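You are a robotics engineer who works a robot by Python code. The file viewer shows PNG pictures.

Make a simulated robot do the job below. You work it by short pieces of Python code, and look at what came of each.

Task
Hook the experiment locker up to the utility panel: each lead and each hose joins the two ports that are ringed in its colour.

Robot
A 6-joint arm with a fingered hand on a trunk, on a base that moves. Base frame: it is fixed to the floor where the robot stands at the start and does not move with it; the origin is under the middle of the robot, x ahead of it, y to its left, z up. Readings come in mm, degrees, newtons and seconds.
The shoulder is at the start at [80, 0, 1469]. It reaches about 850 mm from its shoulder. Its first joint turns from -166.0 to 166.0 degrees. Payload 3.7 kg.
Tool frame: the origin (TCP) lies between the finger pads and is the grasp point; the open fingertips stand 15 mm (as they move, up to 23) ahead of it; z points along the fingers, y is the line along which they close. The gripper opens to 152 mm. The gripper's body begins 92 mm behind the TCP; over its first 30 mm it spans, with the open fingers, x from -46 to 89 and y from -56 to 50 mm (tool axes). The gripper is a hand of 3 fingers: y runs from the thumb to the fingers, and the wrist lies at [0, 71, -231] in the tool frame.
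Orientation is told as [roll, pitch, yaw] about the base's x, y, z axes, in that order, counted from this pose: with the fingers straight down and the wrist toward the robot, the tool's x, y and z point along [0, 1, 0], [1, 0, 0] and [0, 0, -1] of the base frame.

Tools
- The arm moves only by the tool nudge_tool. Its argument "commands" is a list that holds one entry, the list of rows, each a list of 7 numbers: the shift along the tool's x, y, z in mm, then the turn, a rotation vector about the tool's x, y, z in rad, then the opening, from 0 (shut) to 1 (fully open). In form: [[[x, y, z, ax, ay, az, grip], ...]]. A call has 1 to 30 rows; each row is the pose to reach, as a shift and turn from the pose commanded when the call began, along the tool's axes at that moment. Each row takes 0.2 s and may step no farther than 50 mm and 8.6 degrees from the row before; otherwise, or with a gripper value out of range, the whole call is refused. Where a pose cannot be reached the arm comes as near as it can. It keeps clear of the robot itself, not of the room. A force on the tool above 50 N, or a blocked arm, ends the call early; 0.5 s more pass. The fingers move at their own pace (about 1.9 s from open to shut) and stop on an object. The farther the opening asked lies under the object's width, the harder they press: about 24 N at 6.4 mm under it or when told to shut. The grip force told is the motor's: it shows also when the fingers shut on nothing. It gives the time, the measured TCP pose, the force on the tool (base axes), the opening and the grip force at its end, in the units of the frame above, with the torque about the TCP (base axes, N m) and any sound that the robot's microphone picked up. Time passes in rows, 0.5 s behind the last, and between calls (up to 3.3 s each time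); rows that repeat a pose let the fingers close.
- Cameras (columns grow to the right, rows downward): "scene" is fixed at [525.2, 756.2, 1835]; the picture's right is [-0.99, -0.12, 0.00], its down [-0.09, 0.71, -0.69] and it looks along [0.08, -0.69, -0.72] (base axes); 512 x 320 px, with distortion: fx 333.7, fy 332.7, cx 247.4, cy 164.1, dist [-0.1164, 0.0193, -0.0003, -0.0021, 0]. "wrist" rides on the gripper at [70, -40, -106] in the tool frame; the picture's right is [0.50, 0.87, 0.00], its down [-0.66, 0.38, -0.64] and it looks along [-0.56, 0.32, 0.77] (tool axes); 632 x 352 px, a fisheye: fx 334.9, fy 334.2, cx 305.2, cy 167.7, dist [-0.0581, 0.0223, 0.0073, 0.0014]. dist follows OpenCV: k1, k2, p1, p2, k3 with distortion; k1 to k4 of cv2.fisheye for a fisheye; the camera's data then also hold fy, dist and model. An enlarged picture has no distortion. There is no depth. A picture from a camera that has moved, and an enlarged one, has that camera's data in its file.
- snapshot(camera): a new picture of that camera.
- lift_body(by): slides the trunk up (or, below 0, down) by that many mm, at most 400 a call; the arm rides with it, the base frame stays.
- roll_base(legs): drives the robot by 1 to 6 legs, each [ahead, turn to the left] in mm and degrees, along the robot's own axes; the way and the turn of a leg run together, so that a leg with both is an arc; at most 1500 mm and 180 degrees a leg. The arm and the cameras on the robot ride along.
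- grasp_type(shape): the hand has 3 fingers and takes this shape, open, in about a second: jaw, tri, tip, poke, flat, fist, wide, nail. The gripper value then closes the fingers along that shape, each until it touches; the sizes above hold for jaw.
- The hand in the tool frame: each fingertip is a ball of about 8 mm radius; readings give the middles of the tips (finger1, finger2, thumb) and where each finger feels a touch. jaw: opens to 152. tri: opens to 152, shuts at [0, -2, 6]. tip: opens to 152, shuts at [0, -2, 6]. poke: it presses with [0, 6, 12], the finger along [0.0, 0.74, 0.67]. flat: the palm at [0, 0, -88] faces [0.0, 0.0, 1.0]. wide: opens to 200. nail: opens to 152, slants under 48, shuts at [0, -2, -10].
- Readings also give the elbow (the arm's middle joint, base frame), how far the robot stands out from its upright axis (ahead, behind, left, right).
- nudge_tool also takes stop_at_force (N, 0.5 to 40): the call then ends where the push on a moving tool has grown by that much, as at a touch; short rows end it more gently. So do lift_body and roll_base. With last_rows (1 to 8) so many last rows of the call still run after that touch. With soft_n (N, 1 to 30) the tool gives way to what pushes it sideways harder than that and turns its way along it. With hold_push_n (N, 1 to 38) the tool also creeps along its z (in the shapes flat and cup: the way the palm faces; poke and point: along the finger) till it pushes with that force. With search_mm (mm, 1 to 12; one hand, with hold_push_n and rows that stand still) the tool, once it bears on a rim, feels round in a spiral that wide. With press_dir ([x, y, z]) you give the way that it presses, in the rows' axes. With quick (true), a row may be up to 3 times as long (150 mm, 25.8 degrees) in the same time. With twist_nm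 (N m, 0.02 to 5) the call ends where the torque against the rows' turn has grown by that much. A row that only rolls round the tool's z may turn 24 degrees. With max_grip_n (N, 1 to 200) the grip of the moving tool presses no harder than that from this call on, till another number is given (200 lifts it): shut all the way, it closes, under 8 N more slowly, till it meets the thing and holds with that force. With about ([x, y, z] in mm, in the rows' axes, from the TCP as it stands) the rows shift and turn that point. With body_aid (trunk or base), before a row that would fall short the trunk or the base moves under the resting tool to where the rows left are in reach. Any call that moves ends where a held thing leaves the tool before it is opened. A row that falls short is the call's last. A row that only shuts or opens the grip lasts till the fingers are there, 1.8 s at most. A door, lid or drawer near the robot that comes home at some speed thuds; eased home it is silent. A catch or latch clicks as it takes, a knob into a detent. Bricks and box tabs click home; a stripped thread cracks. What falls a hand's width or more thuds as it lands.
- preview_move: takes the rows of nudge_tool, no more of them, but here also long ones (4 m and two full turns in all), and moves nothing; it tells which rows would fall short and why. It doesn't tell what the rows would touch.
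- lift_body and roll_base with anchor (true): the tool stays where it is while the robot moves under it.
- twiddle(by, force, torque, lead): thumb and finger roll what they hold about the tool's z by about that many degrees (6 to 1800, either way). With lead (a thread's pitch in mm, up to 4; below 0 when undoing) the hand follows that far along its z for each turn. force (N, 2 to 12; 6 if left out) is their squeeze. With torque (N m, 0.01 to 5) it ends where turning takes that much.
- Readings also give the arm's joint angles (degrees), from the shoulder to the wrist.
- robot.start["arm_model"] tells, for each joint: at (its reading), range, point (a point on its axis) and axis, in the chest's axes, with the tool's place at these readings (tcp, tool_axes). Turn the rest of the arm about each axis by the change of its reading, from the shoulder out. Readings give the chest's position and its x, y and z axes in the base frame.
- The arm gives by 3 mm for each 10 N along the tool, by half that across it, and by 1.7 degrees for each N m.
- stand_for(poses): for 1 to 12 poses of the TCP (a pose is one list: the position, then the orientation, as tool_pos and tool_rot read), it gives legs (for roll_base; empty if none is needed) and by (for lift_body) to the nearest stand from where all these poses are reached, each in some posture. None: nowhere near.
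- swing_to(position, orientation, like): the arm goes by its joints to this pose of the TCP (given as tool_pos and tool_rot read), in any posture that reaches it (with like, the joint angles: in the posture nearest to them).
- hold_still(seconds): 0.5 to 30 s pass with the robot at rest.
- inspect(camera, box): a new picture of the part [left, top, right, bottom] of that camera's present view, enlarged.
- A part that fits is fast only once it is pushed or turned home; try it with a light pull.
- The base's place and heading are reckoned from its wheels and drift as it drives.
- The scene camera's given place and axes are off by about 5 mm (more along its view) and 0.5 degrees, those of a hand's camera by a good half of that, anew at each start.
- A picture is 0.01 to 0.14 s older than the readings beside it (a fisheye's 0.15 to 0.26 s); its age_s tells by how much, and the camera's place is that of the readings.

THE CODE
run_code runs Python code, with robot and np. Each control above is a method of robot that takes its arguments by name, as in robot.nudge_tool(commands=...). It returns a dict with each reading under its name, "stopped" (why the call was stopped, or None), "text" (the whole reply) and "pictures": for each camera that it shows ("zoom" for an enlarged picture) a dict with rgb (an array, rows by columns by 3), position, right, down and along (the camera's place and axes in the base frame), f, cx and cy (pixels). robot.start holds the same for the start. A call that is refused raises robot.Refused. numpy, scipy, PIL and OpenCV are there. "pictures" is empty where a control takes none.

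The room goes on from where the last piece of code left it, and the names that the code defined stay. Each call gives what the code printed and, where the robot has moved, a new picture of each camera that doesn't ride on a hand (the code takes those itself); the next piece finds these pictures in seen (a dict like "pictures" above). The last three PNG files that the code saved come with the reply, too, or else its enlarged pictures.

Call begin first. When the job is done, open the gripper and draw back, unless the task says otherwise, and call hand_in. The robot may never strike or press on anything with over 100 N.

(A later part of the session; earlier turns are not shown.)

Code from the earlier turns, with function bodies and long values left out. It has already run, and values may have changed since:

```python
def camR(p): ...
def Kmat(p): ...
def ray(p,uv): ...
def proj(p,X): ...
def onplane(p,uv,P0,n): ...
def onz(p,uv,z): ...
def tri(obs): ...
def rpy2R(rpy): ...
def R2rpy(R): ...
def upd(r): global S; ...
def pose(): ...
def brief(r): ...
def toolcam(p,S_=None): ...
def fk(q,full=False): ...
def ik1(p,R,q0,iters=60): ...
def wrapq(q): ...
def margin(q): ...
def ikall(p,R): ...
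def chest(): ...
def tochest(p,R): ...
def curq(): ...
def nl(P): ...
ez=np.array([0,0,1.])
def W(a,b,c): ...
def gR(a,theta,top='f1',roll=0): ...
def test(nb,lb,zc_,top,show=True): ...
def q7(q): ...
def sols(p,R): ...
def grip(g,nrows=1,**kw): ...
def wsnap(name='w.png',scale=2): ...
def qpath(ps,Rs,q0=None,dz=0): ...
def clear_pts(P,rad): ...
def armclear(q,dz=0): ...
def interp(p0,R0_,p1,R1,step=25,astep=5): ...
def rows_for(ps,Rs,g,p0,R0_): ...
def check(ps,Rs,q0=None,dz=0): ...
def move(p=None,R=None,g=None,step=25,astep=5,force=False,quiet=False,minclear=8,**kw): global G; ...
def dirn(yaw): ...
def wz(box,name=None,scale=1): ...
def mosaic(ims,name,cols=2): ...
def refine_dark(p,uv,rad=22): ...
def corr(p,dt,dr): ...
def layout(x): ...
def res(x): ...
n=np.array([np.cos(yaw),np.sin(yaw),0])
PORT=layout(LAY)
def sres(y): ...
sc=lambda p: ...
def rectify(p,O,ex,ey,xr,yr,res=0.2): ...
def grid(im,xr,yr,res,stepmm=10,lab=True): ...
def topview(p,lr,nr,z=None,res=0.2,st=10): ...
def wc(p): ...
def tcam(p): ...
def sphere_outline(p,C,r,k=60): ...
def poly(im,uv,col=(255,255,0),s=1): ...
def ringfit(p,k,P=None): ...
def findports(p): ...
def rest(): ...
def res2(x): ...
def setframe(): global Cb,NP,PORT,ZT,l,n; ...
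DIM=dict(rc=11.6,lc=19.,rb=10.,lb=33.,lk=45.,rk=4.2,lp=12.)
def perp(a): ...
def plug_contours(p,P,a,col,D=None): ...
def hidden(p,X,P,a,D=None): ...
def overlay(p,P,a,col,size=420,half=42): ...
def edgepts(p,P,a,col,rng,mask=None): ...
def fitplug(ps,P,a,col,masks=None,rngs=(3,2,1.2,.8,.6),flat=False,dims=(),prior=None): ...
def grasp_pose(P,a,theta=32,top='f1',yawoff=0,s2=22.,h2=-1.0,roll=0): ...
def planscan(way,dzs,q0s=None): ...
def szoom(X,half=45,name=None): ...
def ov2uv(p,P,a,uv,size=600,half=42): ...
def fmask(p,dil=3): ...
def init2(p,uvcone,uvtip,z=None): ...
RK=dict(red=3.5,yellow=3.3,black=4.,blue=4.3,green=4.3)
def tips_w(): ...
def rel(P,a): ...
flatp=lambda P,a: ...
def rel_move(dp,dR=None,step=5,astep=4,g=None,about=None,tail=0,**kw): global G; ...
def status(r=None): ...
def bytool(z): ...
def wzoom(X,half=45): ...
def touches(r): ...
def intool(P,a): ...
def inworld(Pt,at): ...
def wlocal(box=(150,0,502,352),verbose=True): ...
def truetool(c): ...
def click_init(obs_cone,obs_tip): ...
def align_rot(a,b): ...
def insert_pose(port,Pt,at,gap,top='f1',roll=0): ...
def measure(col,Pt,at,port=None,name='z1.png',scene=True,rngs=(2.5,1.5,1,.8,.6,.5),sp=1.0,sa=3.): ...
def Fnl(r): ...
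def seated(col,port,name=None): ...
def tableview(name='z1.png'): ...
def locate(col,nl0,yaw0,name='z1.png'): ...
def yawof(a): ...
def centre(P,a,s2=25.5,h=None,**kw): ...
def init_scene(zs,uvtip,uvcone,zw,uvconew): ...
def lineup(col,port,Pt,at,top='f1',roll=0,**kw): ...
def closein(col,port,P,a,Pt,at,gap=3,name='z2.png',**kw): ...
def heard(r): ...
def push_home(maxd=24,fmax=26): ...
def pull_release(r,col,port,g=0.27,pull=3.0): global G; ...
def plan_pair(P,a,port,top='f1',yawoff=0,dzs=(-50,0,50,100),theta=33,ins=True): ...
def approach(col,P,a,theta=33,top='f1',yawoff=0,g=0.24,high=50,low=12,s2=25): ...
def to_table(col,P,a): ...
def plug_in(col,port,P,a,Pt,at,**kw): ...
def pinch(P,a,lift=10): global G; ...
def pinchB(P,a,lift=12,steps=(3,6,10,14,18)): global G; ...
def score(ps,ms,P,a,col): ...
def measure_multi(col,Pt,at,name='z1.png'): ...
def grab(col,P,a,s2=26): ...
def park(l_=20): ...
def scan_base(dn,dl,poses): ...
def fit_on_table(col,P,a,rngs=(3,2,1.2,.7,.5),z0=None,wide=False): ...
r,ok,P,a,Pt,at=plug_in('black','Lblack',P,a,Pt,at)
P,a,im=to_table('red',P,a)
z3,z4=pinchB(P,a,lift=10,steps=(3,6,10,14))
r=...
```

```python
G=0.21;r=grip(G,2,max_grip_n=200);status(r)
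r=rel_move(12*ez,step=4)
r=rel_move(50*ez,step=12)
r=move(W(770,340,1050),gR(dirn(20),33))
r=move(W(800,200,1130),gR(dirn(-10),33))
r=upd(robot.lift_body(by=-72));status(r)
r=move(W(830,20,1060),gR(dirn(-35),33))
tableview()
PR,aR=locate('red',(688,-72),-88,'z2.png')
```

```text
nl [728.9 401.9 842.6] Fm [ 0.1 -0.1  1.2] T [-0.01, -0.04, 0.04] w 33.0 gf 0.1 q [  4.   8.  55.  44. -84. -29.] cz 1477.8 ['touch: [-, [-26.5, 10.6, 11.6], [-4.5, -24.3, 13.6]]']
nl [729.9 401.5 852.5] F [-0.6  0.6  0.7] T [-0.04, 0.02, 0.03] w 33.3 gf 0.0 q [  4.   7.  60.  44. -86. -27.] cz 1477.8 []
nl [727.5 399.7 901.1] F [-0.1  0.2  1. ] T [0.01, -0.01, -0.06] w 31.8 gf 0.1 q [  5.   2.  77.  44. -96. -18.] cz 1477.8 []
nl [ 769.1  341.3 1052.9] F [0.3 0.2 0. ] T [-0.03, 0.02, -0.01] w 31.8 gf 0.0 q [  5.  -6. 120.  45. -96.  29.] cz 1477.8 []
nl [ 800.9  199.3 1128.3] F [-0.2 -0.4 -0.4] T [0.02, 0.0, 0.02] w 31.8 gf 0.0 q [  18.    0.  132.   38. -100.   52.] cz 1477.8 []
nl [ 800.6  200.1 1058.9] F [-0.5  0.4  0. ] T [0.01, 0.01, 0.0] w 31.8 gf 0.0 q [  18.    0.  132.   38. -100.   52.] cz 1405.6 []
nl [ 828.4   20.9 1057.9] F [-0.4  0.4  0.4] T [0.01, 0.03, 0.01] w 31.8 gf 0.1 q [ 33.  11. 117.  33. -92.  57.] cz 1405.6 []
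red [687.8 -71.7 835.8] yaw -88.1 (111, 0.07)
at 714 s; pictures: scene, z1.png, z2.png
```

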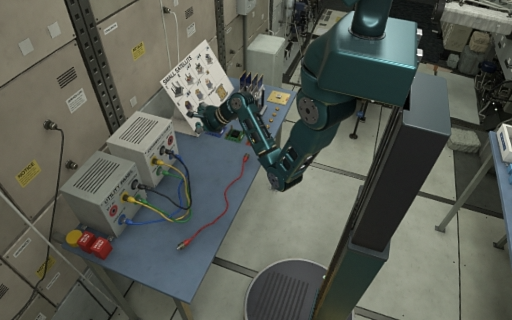

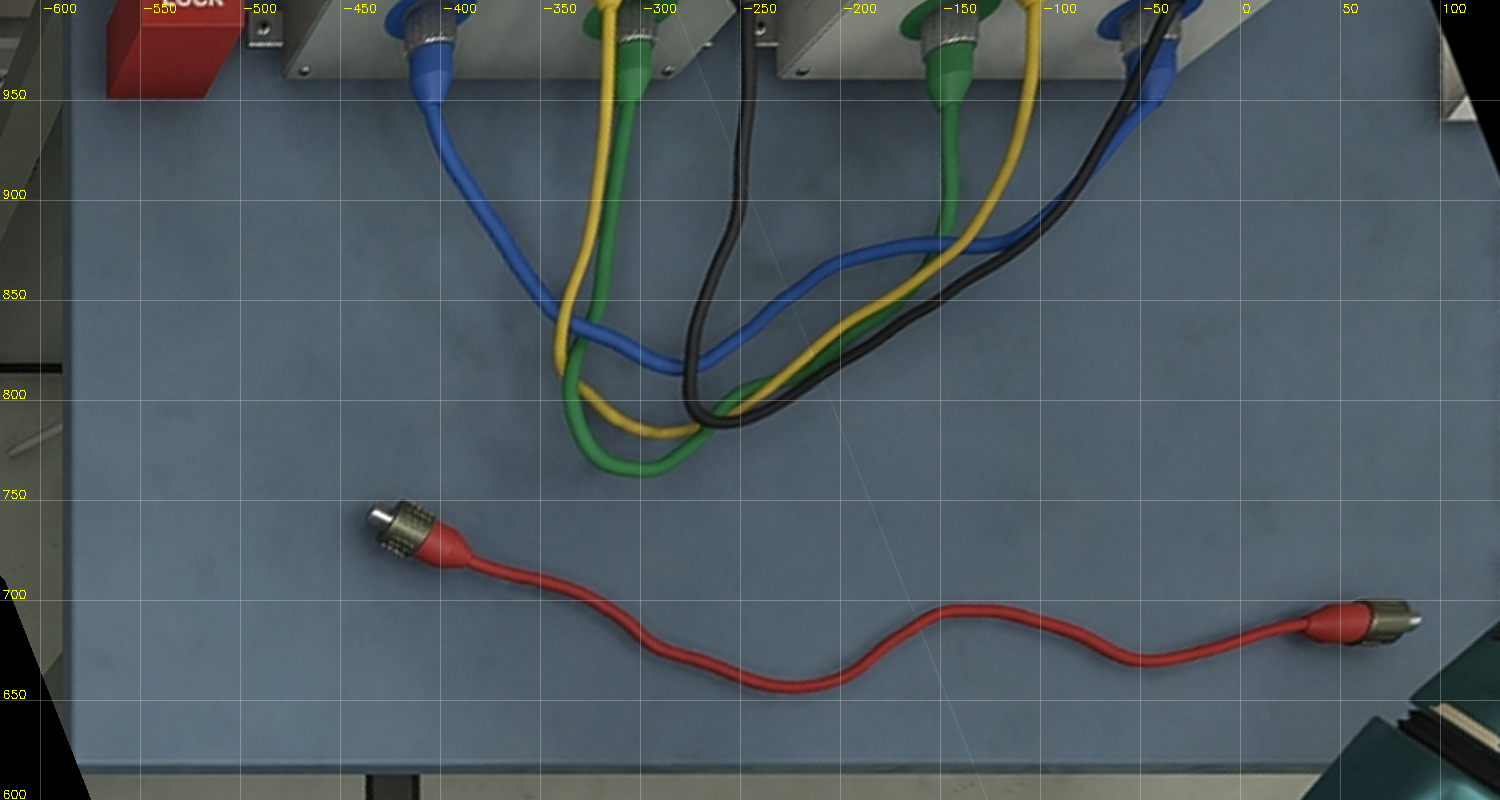

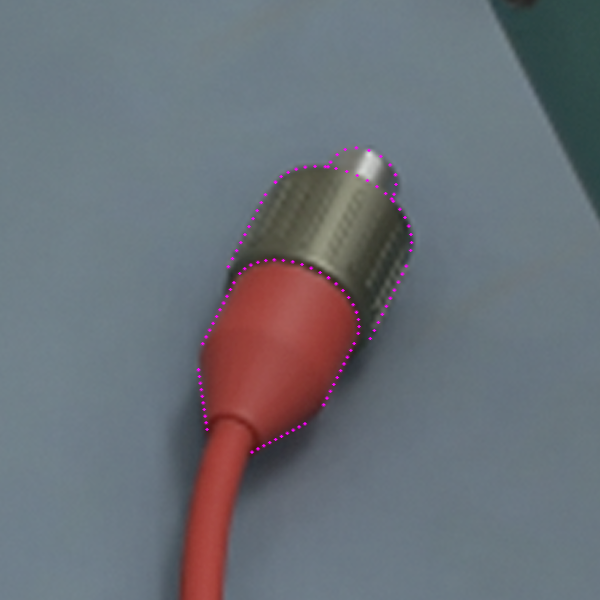

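```python
r=move(W(760,0,1010),gR(dirn(-55),33))
r=move(W(700,-35,945),gR(dirn(-85),33))
P,a=approach('red',PR+W(1.5,-3,0),aR,theta=33,g=0.22,high=50,low=12)
```

```text
nl [ 760.1    1.2 1012. ] F [0.3 0.3 0.6] T [0.03, 0.0, -0.01] w 31.8 gf 0.1 q [ 31.  -1. 122.  19. -78.  70.] cz 1405.6 []
nl [701.5 -35.9 943.1] F [0.3 0.3 0.3] T [-0.03, 0.05, -0.01] w 31.8 gf 0.1 q [ 25.  -4. 109.  -9. -59. 104.] cz 1405.6 []
nl [689.8 -51.3 894.3] F [0.6 0.7 1. ] T [-0.01, -0.04, 0.0] w 31.8 gf 0.1 q [ 27.  -4.  98. -10. -49. 106.] cz 1405.6 []
nl [690.1 -51.2 870.7] F [ 0.3 -0.4 -0.1] T [-0.01, 0.0, -0.04] w 31.8 gf 0.1 q [ 27.  -3.  93. -12. -44. 109.] cz 1405.6 []
nl [685.5 -50.5 858.9] F [ 0.7 -0.2 -0.8] T [0.0, 0.01, 0.02] w 31.8 gf 0.0 q [ 27.  -4.  90. -12. -42. 109.] cz 1405.6 []
plug [689.8 -75.8 833.3] yaw -87.7 (60, 78) tips rel [[-7.6, -3.0, 42.7], [-27.7, -23.7, 11.9], [-27.2, 18.4, 12.5]]
at 721 s; pictures: scene, z1.png
```

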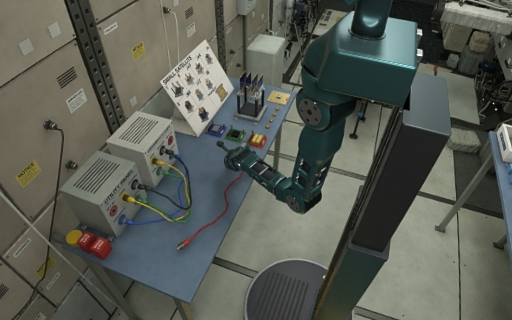

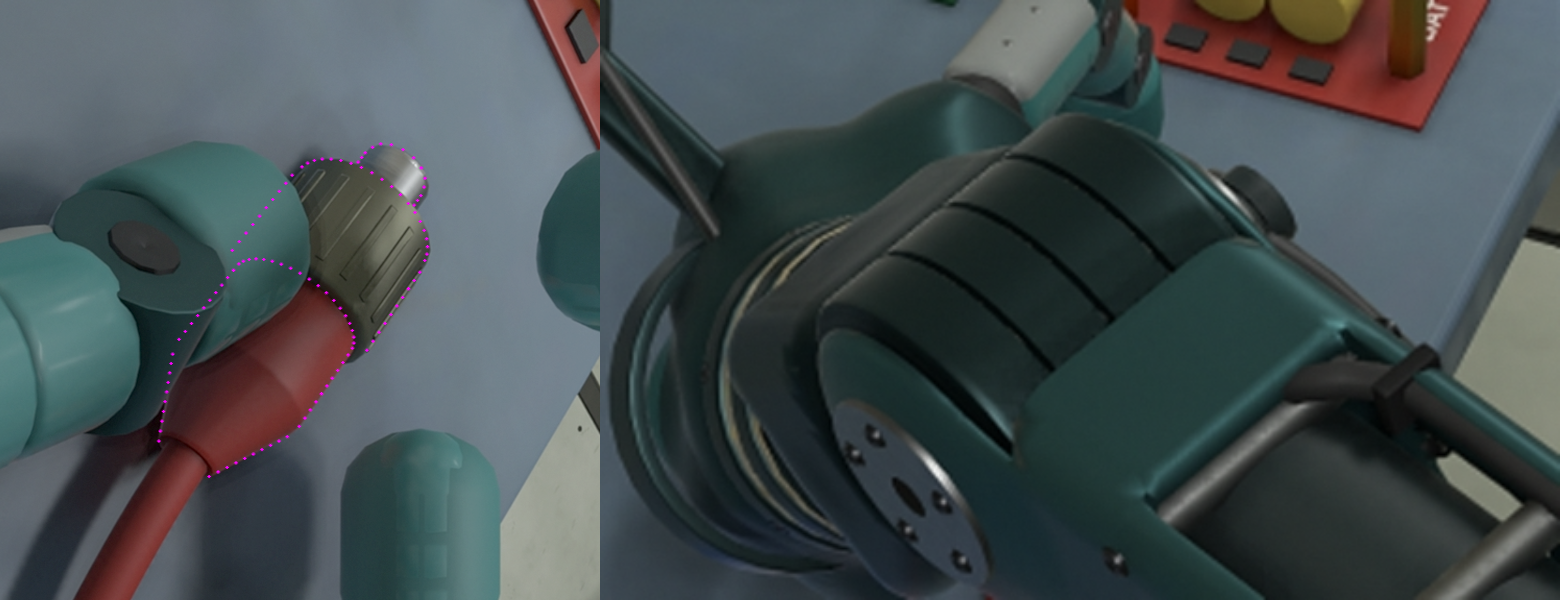

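```python
P,a=grab('red',P,a)
```

```text
nl [689.3 -50.4 849.3] F [ 0.4 -0.3  0.5] T [-0.01, 0.04, -0.02] w 31.8 gf 0.1 q [ 27.  -3.  88. -12. -40. 109.] cz 1405.6 []
plug [690.8 -74.  832. ] yaw -87.8 (72, 91) tips rel [[-6.0, -0.6, 34.4], [-25.9, -21.5, 3.6], [-25.6, 20.6, 4.2]]
nl [689.  -50.4 849.1] Fm [ 0.  -0.1  0.2] T [0.0, -0.01, -0.03] w 27.0 gf 0.1 q [ 27.  -3.  88. -12. -40. 109.] cz 1405.6 []
nl [689.  -51.1 843.4] Fm [ 0.1 -0.1 -0.2] T [0.03, -0.03, -0.01] w 27.3 gf 0.0 q [ 28.  -3.  86. -12. -38. 110.] cz 1405.6 []
nl [688.3 -51.4 843. ] Fm [0.2 0.4 0. ] T [0.03, -0.05, -0.02] w 27.3 gf 0.1 q [ 28.  -2.  86. -12. -38. 110.] cz 1405.6 []
nl [688.9 -52.1 841.5] Fm [ 0.3 -0.3  2.3] T [-0.04, -0.04, 0.02] w 27.6 gf 0.0 q [ 27.  -2.  86. -12. -38. 110.] cz 1405.6 ['touch: [-, [-27.2, 10.1, 12.4], [-4.6, -24.3, 15.8]]']
nl [689.3 -51.3 841.4] Fm [ 0.5 -0.1  3.6] T [-0.01, -0.07, 0.02] w 26.7 gf 0.0 q [ 27.  -2.  85. -13. -37. 110.] cz 1407.0 ['touch: [-, [-22.8, 8.0, 9.7], [-5.3, -22.0, 14.8]]']
plug [690.7 -75.  832. ] yaw -87.2 (76, 88) tips rel [[-7.2, -0.8, 23.7], [-24.3, -19.3, -3.6], [-24.5, 18.6, -3.5]]
nl [689.2 -51.  840.2] Fm [0.3 0.  1.9] T [-0.01, -0.02, -0.01] w 25.2 gf 3.3 q [ 27.  -2.  85. -13. -37. 110.] cz 1407.0 ['touch: [-, [-12.6, 5.7, 5.0], [-2.8, -14.8, 6.8]]']
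[[10.4, 6.4, 4.3], [-16.8, 10.0, 5.0], [-0.8, -19.2, 5.1]]
nl [688.4 -51.2 851.9] Fm [ 0.   0.1 -0.3] T [0.01, 0.0, -0.01] w 24.6 gf 2.6 q [ 28.  -3.  88. -12. -40. 109.] cz 1406.6 ['touch: [-, [-12.6, 4.3, 5.4], [-2.4, -14.4, 4.7]]']
[[13.7, 7.5, 4.7], [-17.1, 9.7, 5.4], [0.8, -21.4, 6.4]]
nl [688.4 -51.2 851.9] Fm [ 0.   0.1 -0.3] T [0.02, -0.01, 0.01] w 23.7 gf 3.7 q [ 28.  -3.  88. -12. -40. 109.] cz 1406.6 ['touch: [-, [-13.3, 4.9, 5.6], [-1.9, -14.1, 4.7]]']
[[13.7, 7.5, 4.7], [-17.1, 9.7, 5.4], [0.0, -20.4, 6.4]]
nl [688.4 -51.2 851.9] Fm [ 0.1  0.1 -0.4] T [0.02, -0.01, 0.01] w 24.0 gf 3.5 q [ 28.  -3.  88. -12. -40. 109.] cz 1406.6 ['touch: [-, [-13.6, 4.1, 5.2], [-1.7, -13.1, 5.5]]']
[[13.7, 7.5, 4.7], [-17.1, 9.7, 5.4], [0.0, -20.4, 6.4]]
nl [688.4 -51.2 851.9] Fm [ 0.2  0.  -0.5] T [-0.01, 0.02, 0.02] w 23.0 gf 4.8 q [ 28.  -3.  88. -12. -40. 109.] cz 1406.6 ['touch: [-, [-12.6, 5.0, 4.5], [-1.5, -13.8, 5.3]]']
[[11.0, 6.6, 4.4], [-17.1, 9.7, 5.4], [0.0, -20.4, 6.4]]
nl [688.4 -51.2 851.9] Fm [ 0.2 -0.  -0.2] T [-0.03, 0.0, 0.03] w 22.7 gf 10.2 q [ 28.  -3.  88. -12. -40. 109.] cz 1406.6 ['touch: [[3.6, 3.8, 7.2], [-11.4, 5.3, 5.6], [-2.1, -14.1, 4.6]]']
[[8.9, 4.4, 1.8], [-16.3, 8.4, 5.4], [0.3, -18.8, 6.7]]
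nl [688.4 -51.2 851.9] Fm [ 0.1  0.1 -0.2] T [0.03, -0.01, 0.0] w 21.8 gf 12.7 q [ 28.  -3.  88. -12. -40. 109.] cz 1406.6 ['touch: [[3.3, 3.2, 6.5], [-11.8, 5.0, 5.4], [-1.8, -14.2, 4.7]]']
[[8.9, 4.4, 1.8], [-16.3, 8.4, 5.4], [0.3, -18.8, 6.7]]
at 739 s; pictures: scene, z1.png
```

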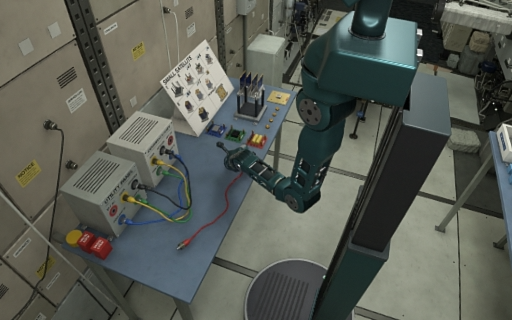

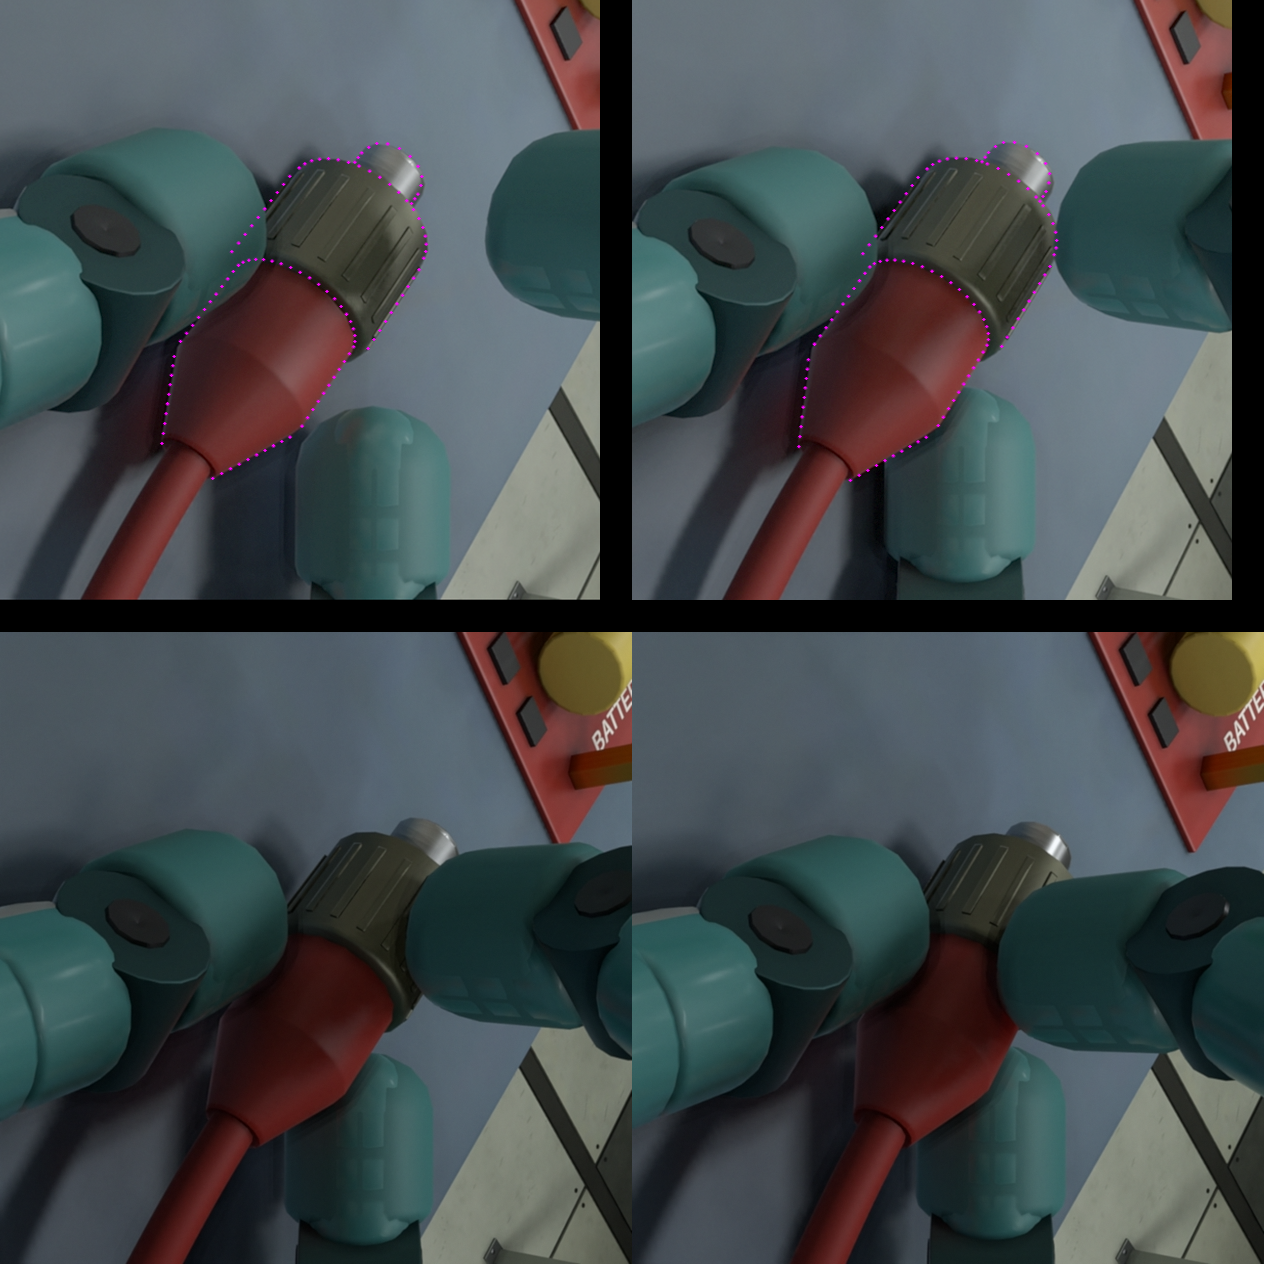

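```python
r=rel_move(W(12,18,40),step=10)
r=move(W(760,20,940),gR(dirn(-62),31),step=15)
r=move(W(820,85,985),gR(dirn(-15),26),step=15)
r=move(W(855,135,995),gR(dirn(18),24),step=15)
r=grip(0.0,4,max_grip_n=20);status(r);rest()
P,a,Pt,at=measure_multi('red',Pt,at)
```

```text
nl [701.4 -32.  891. ] F [0.7 0.2 0.2] T [0.02, 0.02, 0.03] w 22.2 gf 12.9 q [ 23.  -3.  97. -14. -49. 112.] cz 1406.6 ['touch: [[4.1, 3.2, 6.8], [-12.3, 5.4, 5.0], [-1.6, -13.7, 4.5]]']
nl [759.8  20.1 940.3] F [ 0.5 -0.9 -0.1] T [0.0, 0.03, 0.0] w 22.2 gf 12.7 q [ 22.  -6. 109.   7. -55.  80.] cz 1406.6 ['touch: [[4.1, 2.0, 7.1], [-12.1, 5.9, 4.9], [-1.2, -13.1, 5.1]]']
nl [818.8  84.8 986. ] F [ 0.2 -0.1 -0.2] T [-0.02, -0.01, 0.0] w 22.2 gf 12.8 q [ 36.   0. 109.  46. -85.  26.] cz 1406.6 ['touch: [[3.7, 2.4, 5.9], [-11.7, 5.3, 4.9], [-1.1, -13.2, 5.6]]']
nl [855.9 135.4 994.7] F [ 0.6  0.1 -0.1] T [0.03, -0.01, 0.01] w 22.2 gf 12.8 q [  37.   16.   89.   55. -106.    0.] cz 1406.6 ['touch: [[4.4, 3.2, 6.0], [-12.4, 6.3, 5.2], [-0.9, -13.5, 5.2]]']
nl [855.6 135.3 994.6] Fm [ 0.3  0.  -0.5] T [-0.02, -0.03, -0.01] w 22.9 gf 14.1 q [  37.   16.   89.   55. -106.    0.] cz 1406.6 ['touch: [[3.8, 2.9, 5.5], [-11.6, 5.8, 4.7], [-1.5, -12.6, 4.5]]']
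ports ['Lyellow', 'Lblack', 'Lred', 'Lgreen'] shift [-0.1  0.3 -0.6] [-0.06, -0.04, 0.02] res 0.12
58 [(np.int64(53), np.int64(57)), (np.int64(59), np.int64(77))] [ 3.2  2.  27. ] [36.7 18.3 91.2]
57 [(np.int64(52), np.int64(57)), (np.int64(58), np.int64(76))] [ 3.1  2.  27. ] [36.7 18.3 91.2]
55 [(np.int64(49), np.int64(57)), (np.int64(59), np.int64(76))] [ 3.1  2.  27. ] [36.7 18.3 91.2]
53 [(np.int64(49), np.int64(57)), (np.int64(58), np.int64(77))] [ 3.1  2.  27. ] [36.6 18.3 91.2]
at 749 s; pictures: scene, z1.png
```

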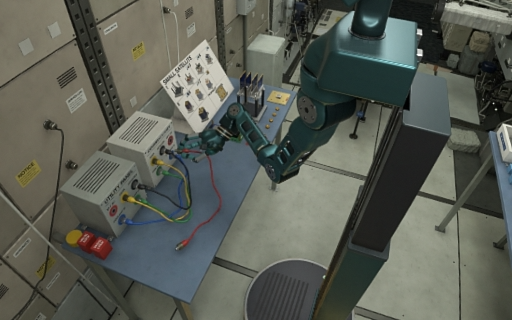

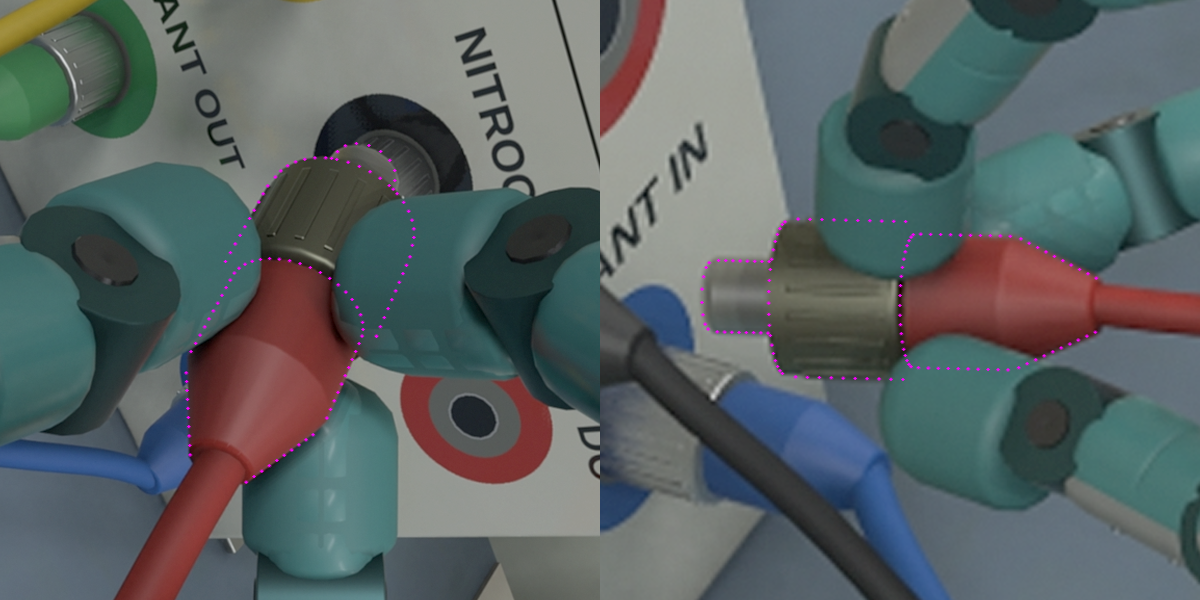

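```python
p1,R1=insert_pose('Lred',Pt,at,22); r=move(p1-28*n+45*ez,R1,step=15)
P,a,Pt,at=lineup('red','Lred',Pt,at)
```

```text
nl [890.7  63.3 994.6] F [ 0.2 -0.  -0.9] T [-0.06, 0.04, -0.02] w 22.0 gf 13.9 q [ 37.  17.  87.  52. -91.  11.] cz 1406.6 ['touch: [[4.0, 2.5, 5.8], [-11.2, 4.7, 5.4], [-0.9, -12.8, 5.0]]']
nl [893.4  65.8 957.8] F [ 0.2 -0.8 -0.6] T [0.01, -0.02, -0.02] w 22.0 gf 14.4 q [ 37.  17.  79.  52. -86.   6.] cz 1406.6 ['touch: [[3.5, 4.0, 6.9], [-12.2, 5.9, 4.6], [-1.0, -12.9, 4.8]]']
nl [917.1  64.9 951.3] F [-0.8 -0.4 -0.7] T [0.04, 0.01, -0.01] w 22.6 gf 14.6 q [ 35.  21.  72.  52. -82.   4.] cz 1406.6 ['touch: [[4.0, 3.0, 5.2], [-11.3, 5.9, 4.6], [-1.5, -12.5, 5.3]]']
ports ['Lred', 'Lblue'] shift [ 0.  -0.5  0.1] [0.02, 0.01, 0.09] res 0.05
plug [943.4  63.5 944.3] [100.   -0.1   1.6] (118, 0.07) in hand [ 3.5  2.5 27.2] [38.2 19.1 90.4]
tip-port [-12.   -0.4   1.7] face-port [-22.8  -0.4   1.5]
at 753 s; pictures: scene, z1.png
```

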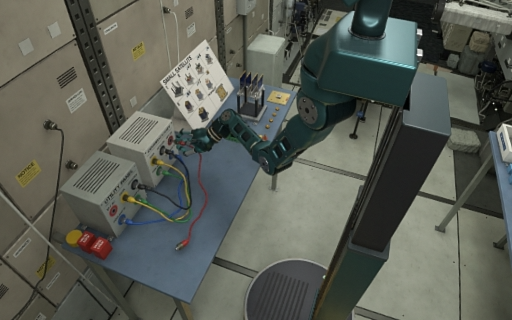

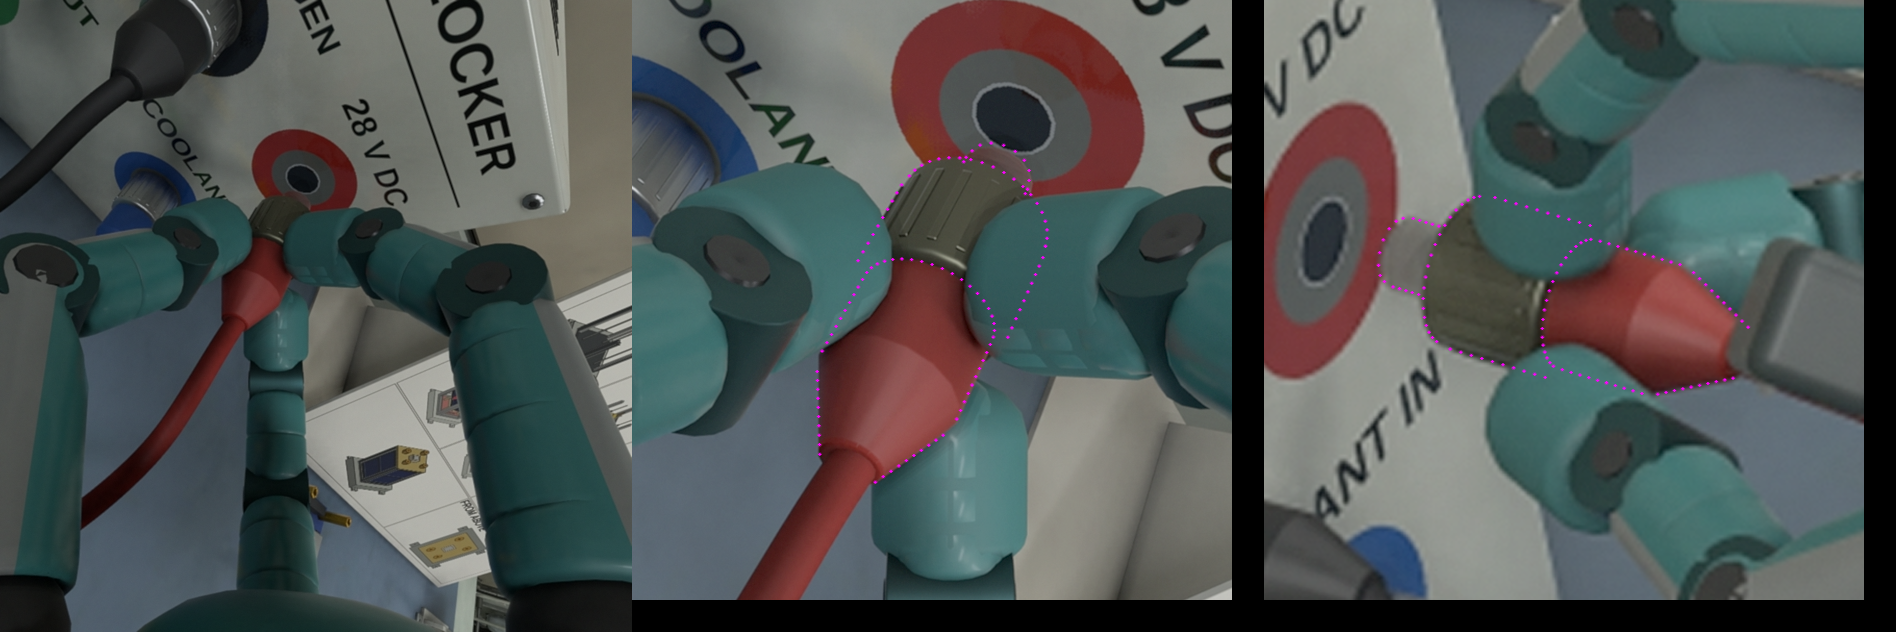

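```python
P,a,Pt,at=closein('red','Lred',P,a,Pt,at)
```

```text
nl [926.   65.6 949.2] Fm [ 0.2  0.3 -0. ] T [0.05, -0.02, -0.02] w 21.9 gf 13.8 q [ 34.  23.  69.  51. -82.   4.] cz 1406.6 ['touch: [[3.6, 3.3, 4.9], [-11.9, 6.4, 5.6], [-0.8, -13.1, 4.9]]']
ports ['Lred', 'Lblue'] shift [ 0.  -0.1  0.5] [-0.07, 0.05, -0.14] res 0.08
plug [952.4  64.  942. ] [100.   -1.1   0. ] (119, 0.06) in hand [ 3.3  2.6 27.2] [37.4 19.8 90.6]
tip-port [-3.   0.1 -0.8] face-port [-13.8   0.2  -0.8]
at 755 s; pictures: scene, z2.png
```

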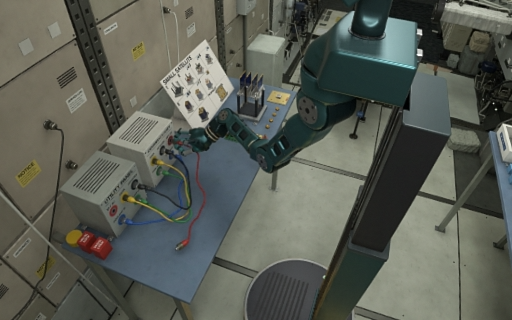

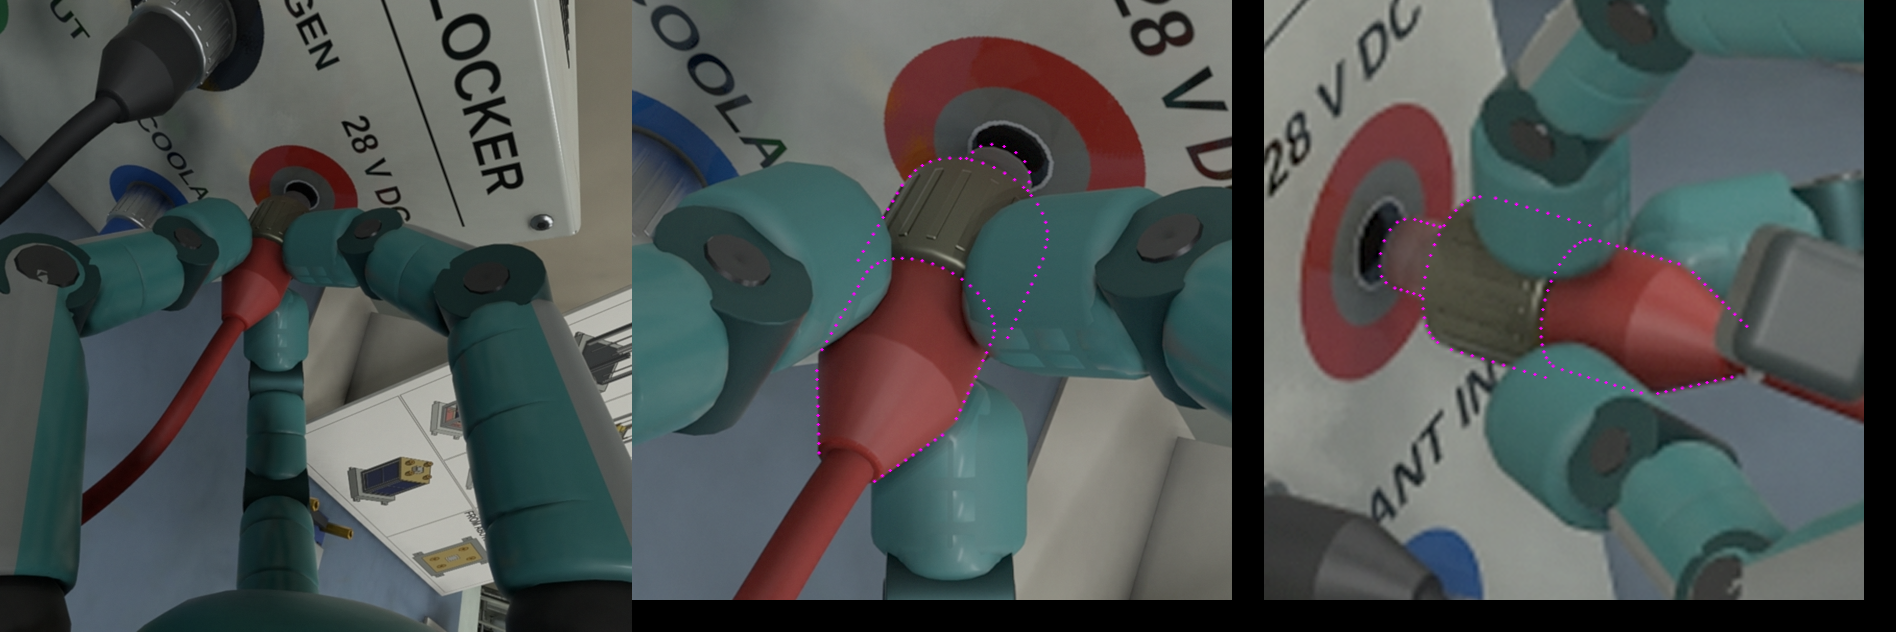

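```python
r,ok,P,a,Pt,at=plug_in('red','Lred',P,a,Pt,at)
print(ok)
if ok: pull_release(r,'red','Lred')
```

```text
nl [926.   65.9 950.9] F [-0.3  1.  -0.1] T [0.01, 0.0, 0.0] w 21.7 gf 13.5 q [ 34.  23.  69.  51. -81.   4.] cz 1406.6 ['touch: [[3.7, 2.5, 6.4], [-11.8, 6.1, 5.2], [-0.4, -12.9, 4.5]]']
nl [932.1  65.  952.3] F [-2.2  0.6 -1.5] T [0.05, 0.0, -0.02] w 22.6 gf 20.0 q [ 34.  24.  68.  51. -81.   4.] cz 1406.6 ['touch: [[4.8, 2.8, 6.7], [-11.1, 5.1, 4.1], [-0.6, -13.0, 3.9]]', "stopped in row 10: the force on the tool changed by as much as was asked; the commanded pose now lies on the row's line, as far along as the tool got"]
nl [932.2  64.8 952.6] Fm [-3.2  0.6 -1.4] T [0.02, 0.06, -0.01] w 22.6 gf 19.6 q [ 34.  24.  68.  51. -81.   4.] cz 1406.6 ['touch: [[4.8, 2.9, 5.8], [-12.5, 5.0, 4.5], [-1.1, -13.0, 4.1]]']
ports ['Lred'] shift [0.6 0.4 0.4] [0.05, 0.03, 0.0] res 0.01
plug [959.   64.4 944.2] [99.9  1.3 -5.2] (104, 0.05) in hand [ 2.5  1.7 27.4] [34.4 15.7 92.6]
tip-port [3.6 0.7 0.8] face-port [-7.2  0.6  1.3]
nl [932.5  64.9 954.7] Fm [-5.4 -0.5 -1.3] T [-0.01, 0.09, -0.02] w 22.6 gf 20.2 q [ 33.  24.  68.  51. -81.   5.] cz 1407.0 ['touch: [[4.9, 2.7, 5.3], [-11.9, 5.1, 4.5], [-1.1, -12.3, 4.0]]']
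nl [934.8  65.1 953.1] Fm [-8.5  0.1 -1. ] T [-0.03, 0.05, -0.02] w 23.1 gf 20.1 q [ 33.  24.  67.  51. -81.   5.] cz 1407.6 ['touch: [[4.6, 3.1, 6.3], [-12.0, 5.3, 4.4], [-0.7, -13.2, 3.7]]']
nl [934.6  64.8 954.4] Fm [-13.5   0.5  -0.3] T [0.03, 0.06, 0.0] w 23.1 gf 20.1 q [ 33.  25.  67.  51. -81.   4.] cz 1406.0 ['touch: [[6.1, 3.4, 7.7], [-12.5, 4.9, 3.9], [-0.5, -13.6, 3.7]]']
nl [935.8  64.8 953.3] Fm [-17.2   0.8   0.1] T [0.05, 0.02, 0.0] w 23.4 gf 20.2 q [ 33.  25.  66.  51. -80.   4.] cz 1405.6 ['touch: [[4.9, 2.8, 7.8], [-11.8, 4.7, 4.2], [-1.5, -12.5, 3.6]]']
nl [937.6  64.5 954. ] Fm [-18.9   0.4   1.8] T [0.0, 0.06, 0.0] w 23.5 gf 20.0 q [ 33.  26.  65.  51. -80.   4.] cz 1406.6 ['touch: [[4.9, 3.3, 8.1], [-12.2, 6.6, 4.3], [-0.7, -12.4, 3.7]]']
nl [940.   64.8 955.3] Fm [-21.9   0.8   3.5] T [0.01, 0.04, -0.02] w 23.9 gf 19.5 q [ 33.  26.  65.  51. -80.   4.] cz 1406.2 ['touch: [[3.8, 1.8, 7.8], [-12.6, 6.2, 4.1], [-0.5, -13.0, 4.2]]']
nl [949.5  62.7 959.6] Fm [-7.7 -0.6  8. ] T [0.04, 0.1, -0.01] w 21.0 gf 19.7 q [ 32.  27.  63.  51. -79.   4.] cz 1406.1 ['touch: [[-5.0, -7.1, 0.9], [-13.8, 3.0, 12.2], [-4.9, -13.3, 9.9]]']
nl [949.6  62.7 959.6] Fm [-11.8  -0.5   9.2] T [0.07, 0.18, 0.0] w 21.0 gf 20.5 q [ 32.  28.  63.  51. -79.   4.] cz 1405.3 ['touch: [[-5.4, -7.0, 0.6], [-14.1, 2.3, 11.8], [-4.8, -13.7, 10.6]]']
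False
at 770 s; pictures: scene, z1.png
```

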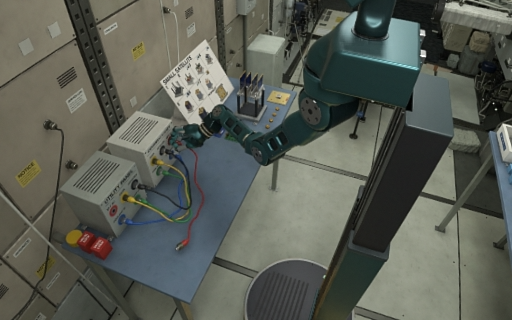

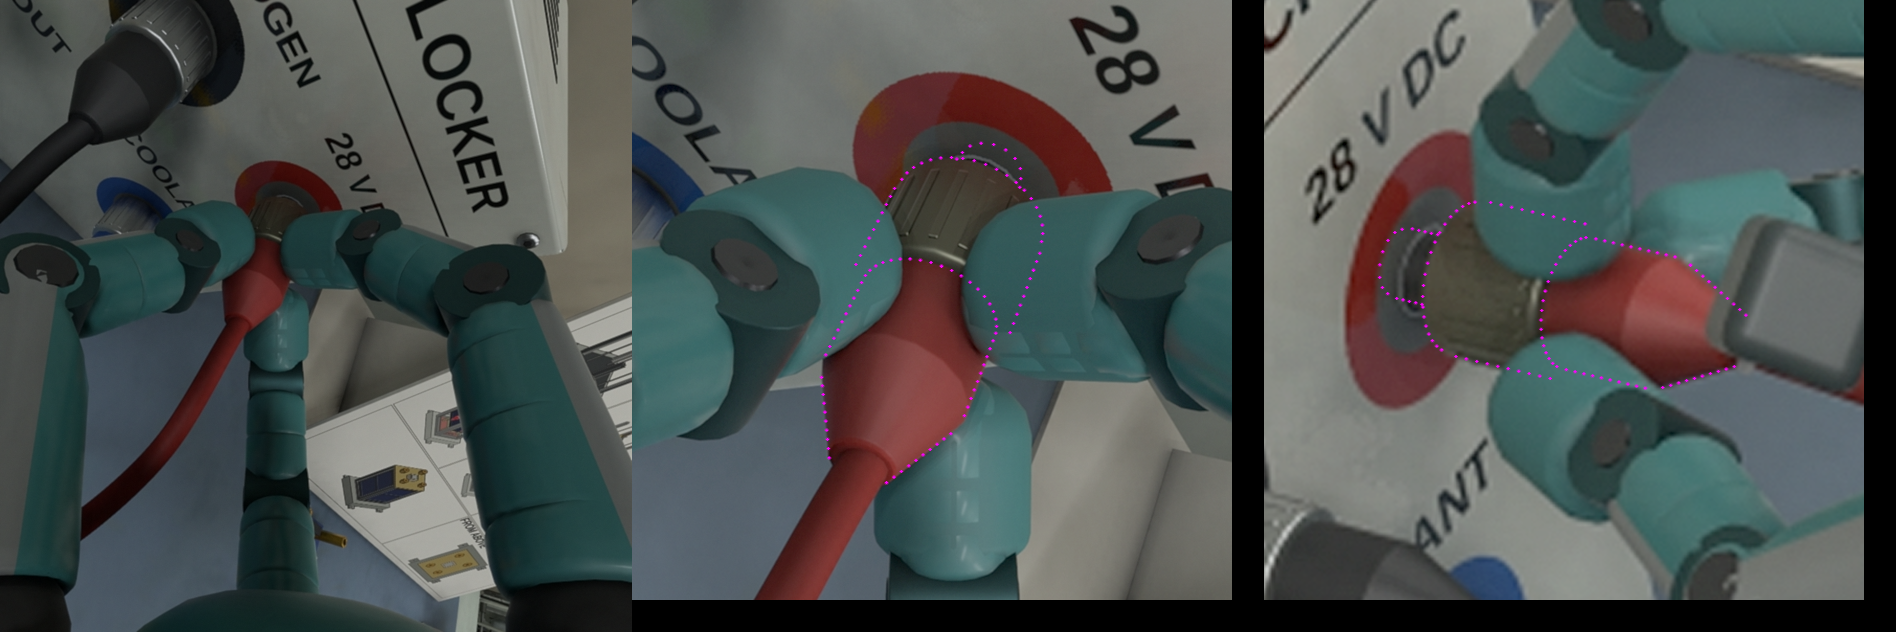

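```python
r=robot.hold_still(seconds=0.5); r=upd(r); status(r); print(r['fingertips'], [np.round(nl(t),1) for t in tips_w()])
im1=seated('red','Lred'); zw=wzoom(PORT['Lred']-15*n,45); zs=szoom(PORT['Lred']-20*n,50)
mosaic([im1,zw,zs],'z1.png',3)
```

```text
nl [949.6  62.7 959.6] Fm [-11.9  -0.7   9.3] T [0.04, 0.15, -0.01] w 21.0 gf 19.9 q [ 32.  28.  63.  51. -79.   4.] cz 1405.3 ['touch: [[-5.9, -6.4, 0.5], [-14.1, 1.2, 11.2], [-5.2, -14.6, 9.4]]']
[[-3.8, -3.1, -6.5], [-12.8, 8.5, 3.9], [-0.1, -13.6, 2.9]] [array([941.7,  63.7, 957.9]), array([949.9,  48.9, 951.7]), array([949.6,  74.5, 952.2])]
Lred face-port [ 1.5  0.  -0. ] [99.8  3.7  4.9] (42, 0.14)
at 770 s; pictures: scene, z1.png
```

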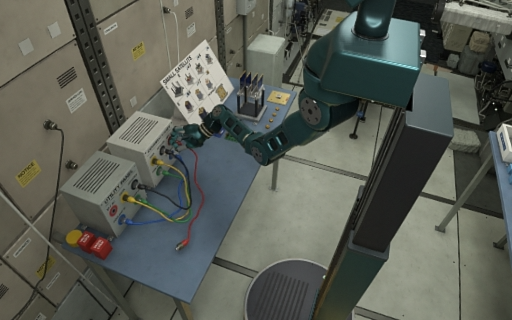

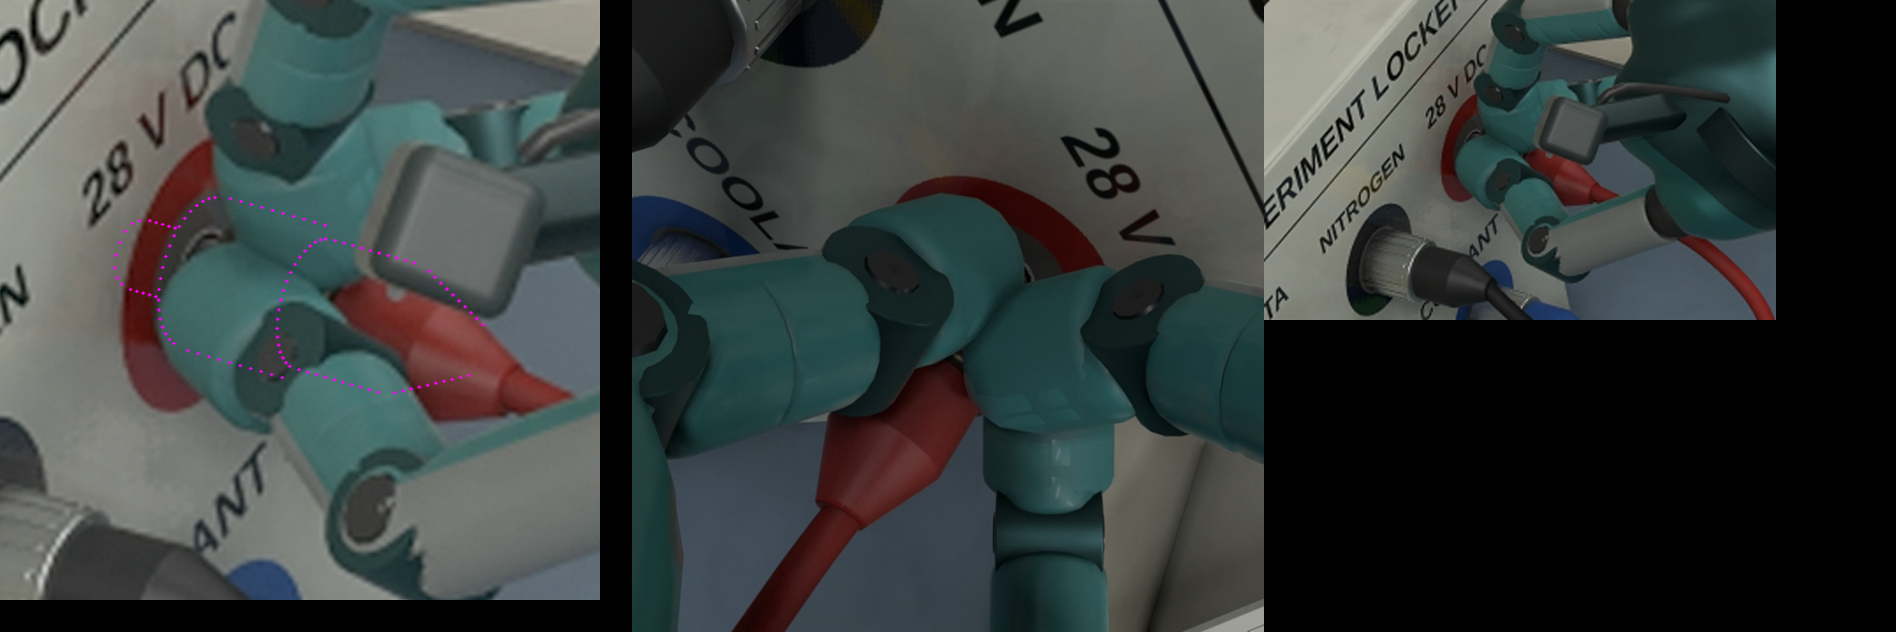

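```python
DIM['rk']=RK['red']
y,cw=wlocal()
P0=PORT['Lred']-7*n-2*ez
zw=corr(wzoom(P0-25*n,45),y[:3],y[3:]);zs=szoom(P0-20*n,45);ps=[zw,zs];ms=[fmask(zw),fmask(zs,2)]
out=[]
for tilt in (0,8,16,24):
  for gap in (4,8):
    a0=np.cos(np.radians(tilt))*n+np.sin(np.radians(tilt))*ez
    P0=PORT['Lred']-gap*a0
    P_,a_,e=fitplug(ps,P0,a0,'red',ms,rngs=(4,3,2,1.2,.7),prior=lambda P,a:list((P-P0)*0.05)+list((a-a0)*0.5)); s=score(ps,ms,P_,a_,'red')
    out.append((sum(g-0.4*t for g,t in s),P_,a_,s))
out.sort(key=lambda o:-o[0])
for o in out[:5]: print(round(o[0]),o[3],nl(o[1]-PORT['Lred']),nl(o[2]*100))
mosaic([overlay(p,out[0][1],out[0][2],'red',600) for p in ps],'z1.png',2)
```

```text
ports ['Lblack'] shift [0.9 1.2 0.5] [0.07, -0.0, 0.02] res 0.01
30 [(np.int64(29), np.int64(37)), (np.int64(32), np.int64(40))] [-4.8 -5.1 -6.9] [ 99.3 -11.6  -1.7]
30 [(np.int64(30), np.int64(36)), (np.int64(31), np.int64(41))] [-4.8 -4.7 -6.4] [ 99.4 -10.6  -0.6]
28 [(np.int64(29), np.int64(36)), (np.int64(29), np.int64(40))] [-4.8 -5.5 -7.3] [ 99.2 -12.6  -2.4]
27 [(np.int64(34), np.int64(43)), (np.int64(29), np.int64(46))] [-5.2  0.5 -0. ] [98.6  3.  16.3]
27 [(np.int64(34), np.int64(43)), (np.int64(29), np.int64(47))] [-5.2  0.6 -0. ] [98.6  3.6 16.5]
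at 770 s; pictures: z1.png
```

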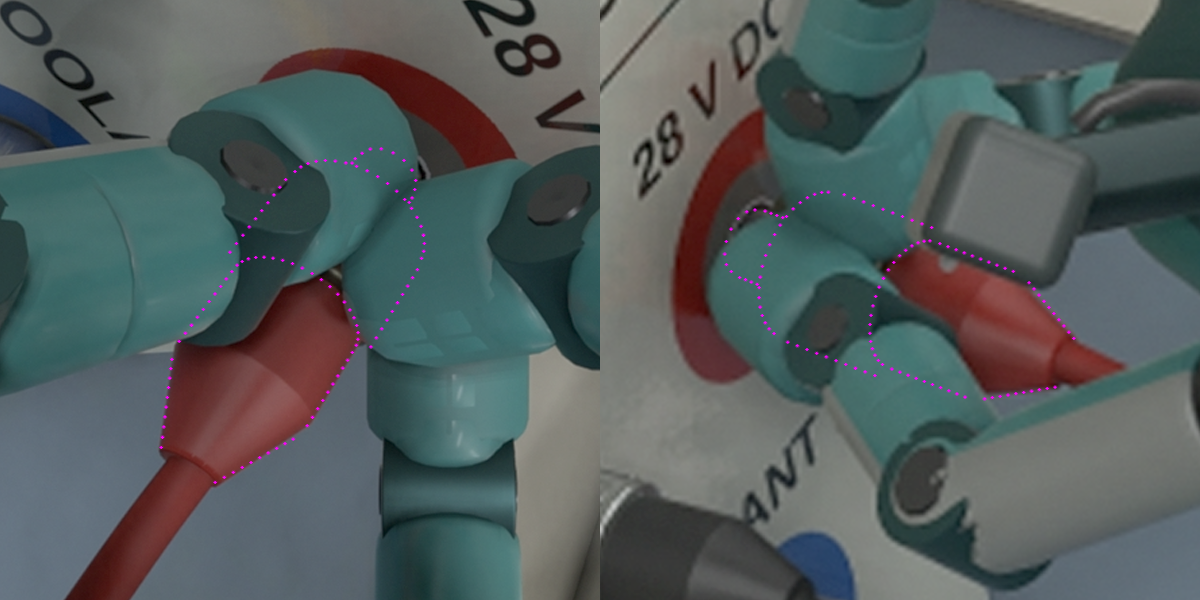

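```python
for th in (5,10,15):
    Rg=gR(n,th); pg=W(936,64,939.5)-Rg@np.array([0,0,5.5]); p0,R0_=pose()
    for dn in (0,20):
        ps,Rs=interp(p0,R0_,pg+dn*n,Rg,10,3); print(th,dn,check(ps,Rs))
r=rel_move(W(-3,0,4),step=1.5,tail=3)
```

```text
5 0 {'ok': True, 'margin': np.float64(37.7), 'clear': array([239., 178., 118.,  98.,  69.,  85.]), 'qend': array([ 37.,  25.,  47.,  72., -68., -32.])}
5 20 {'ok': True, 'margin': np.float64(35.9), 'clear': array([241., 186., 118.,  98.,  69.,  82.]), 'qend': array([ 35.,  30.,  38.,  74., -66., -36.])}
10 0 {'ok': True, 'margin': np.float64(37.7), 'clear': array([238., 187., 138., 114.,  75.,  86.]), 'qend': array([ 36.,  24.,  53.,  66., -71., -22.])}
10 20 {'ok': True, 'margin': np.float64(38.3), 'clear': array([241., 193., 138., 114.,  71.,  82.]), 'qend': array([ 35.,  28.,  46.,  67., -68., -25.])}
15 0 {'ok': True, 'margin': np.float64(37.3), 'clear': array([238., 196., 158., 129.,  75.,  86.]), 'qend': array([ 36.,  24.,  58.,  60., -74., -14.])}
15 20 {'ok': True, 'margin': np.float64(38.0), 'clear': array([242., 203., 158., 129.,  70.,  81.]), 'qend': array([ 34.,  28.,  51.,  61., -71., -16.])}
nl [951.7  63.4 960.6] Fm [-7.2 -1.7  3.1] T [0.05, 0.1, -0.01] w 20.3 gf 19.8 q [ 32.  27.  64.  51. -79.   4.] cz 1406.2 ['touch: [-, [-13.7, 2.5, 13.2], [-4.7, -13.6, 10.5]]']
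at 772 s; pictures: scene
```

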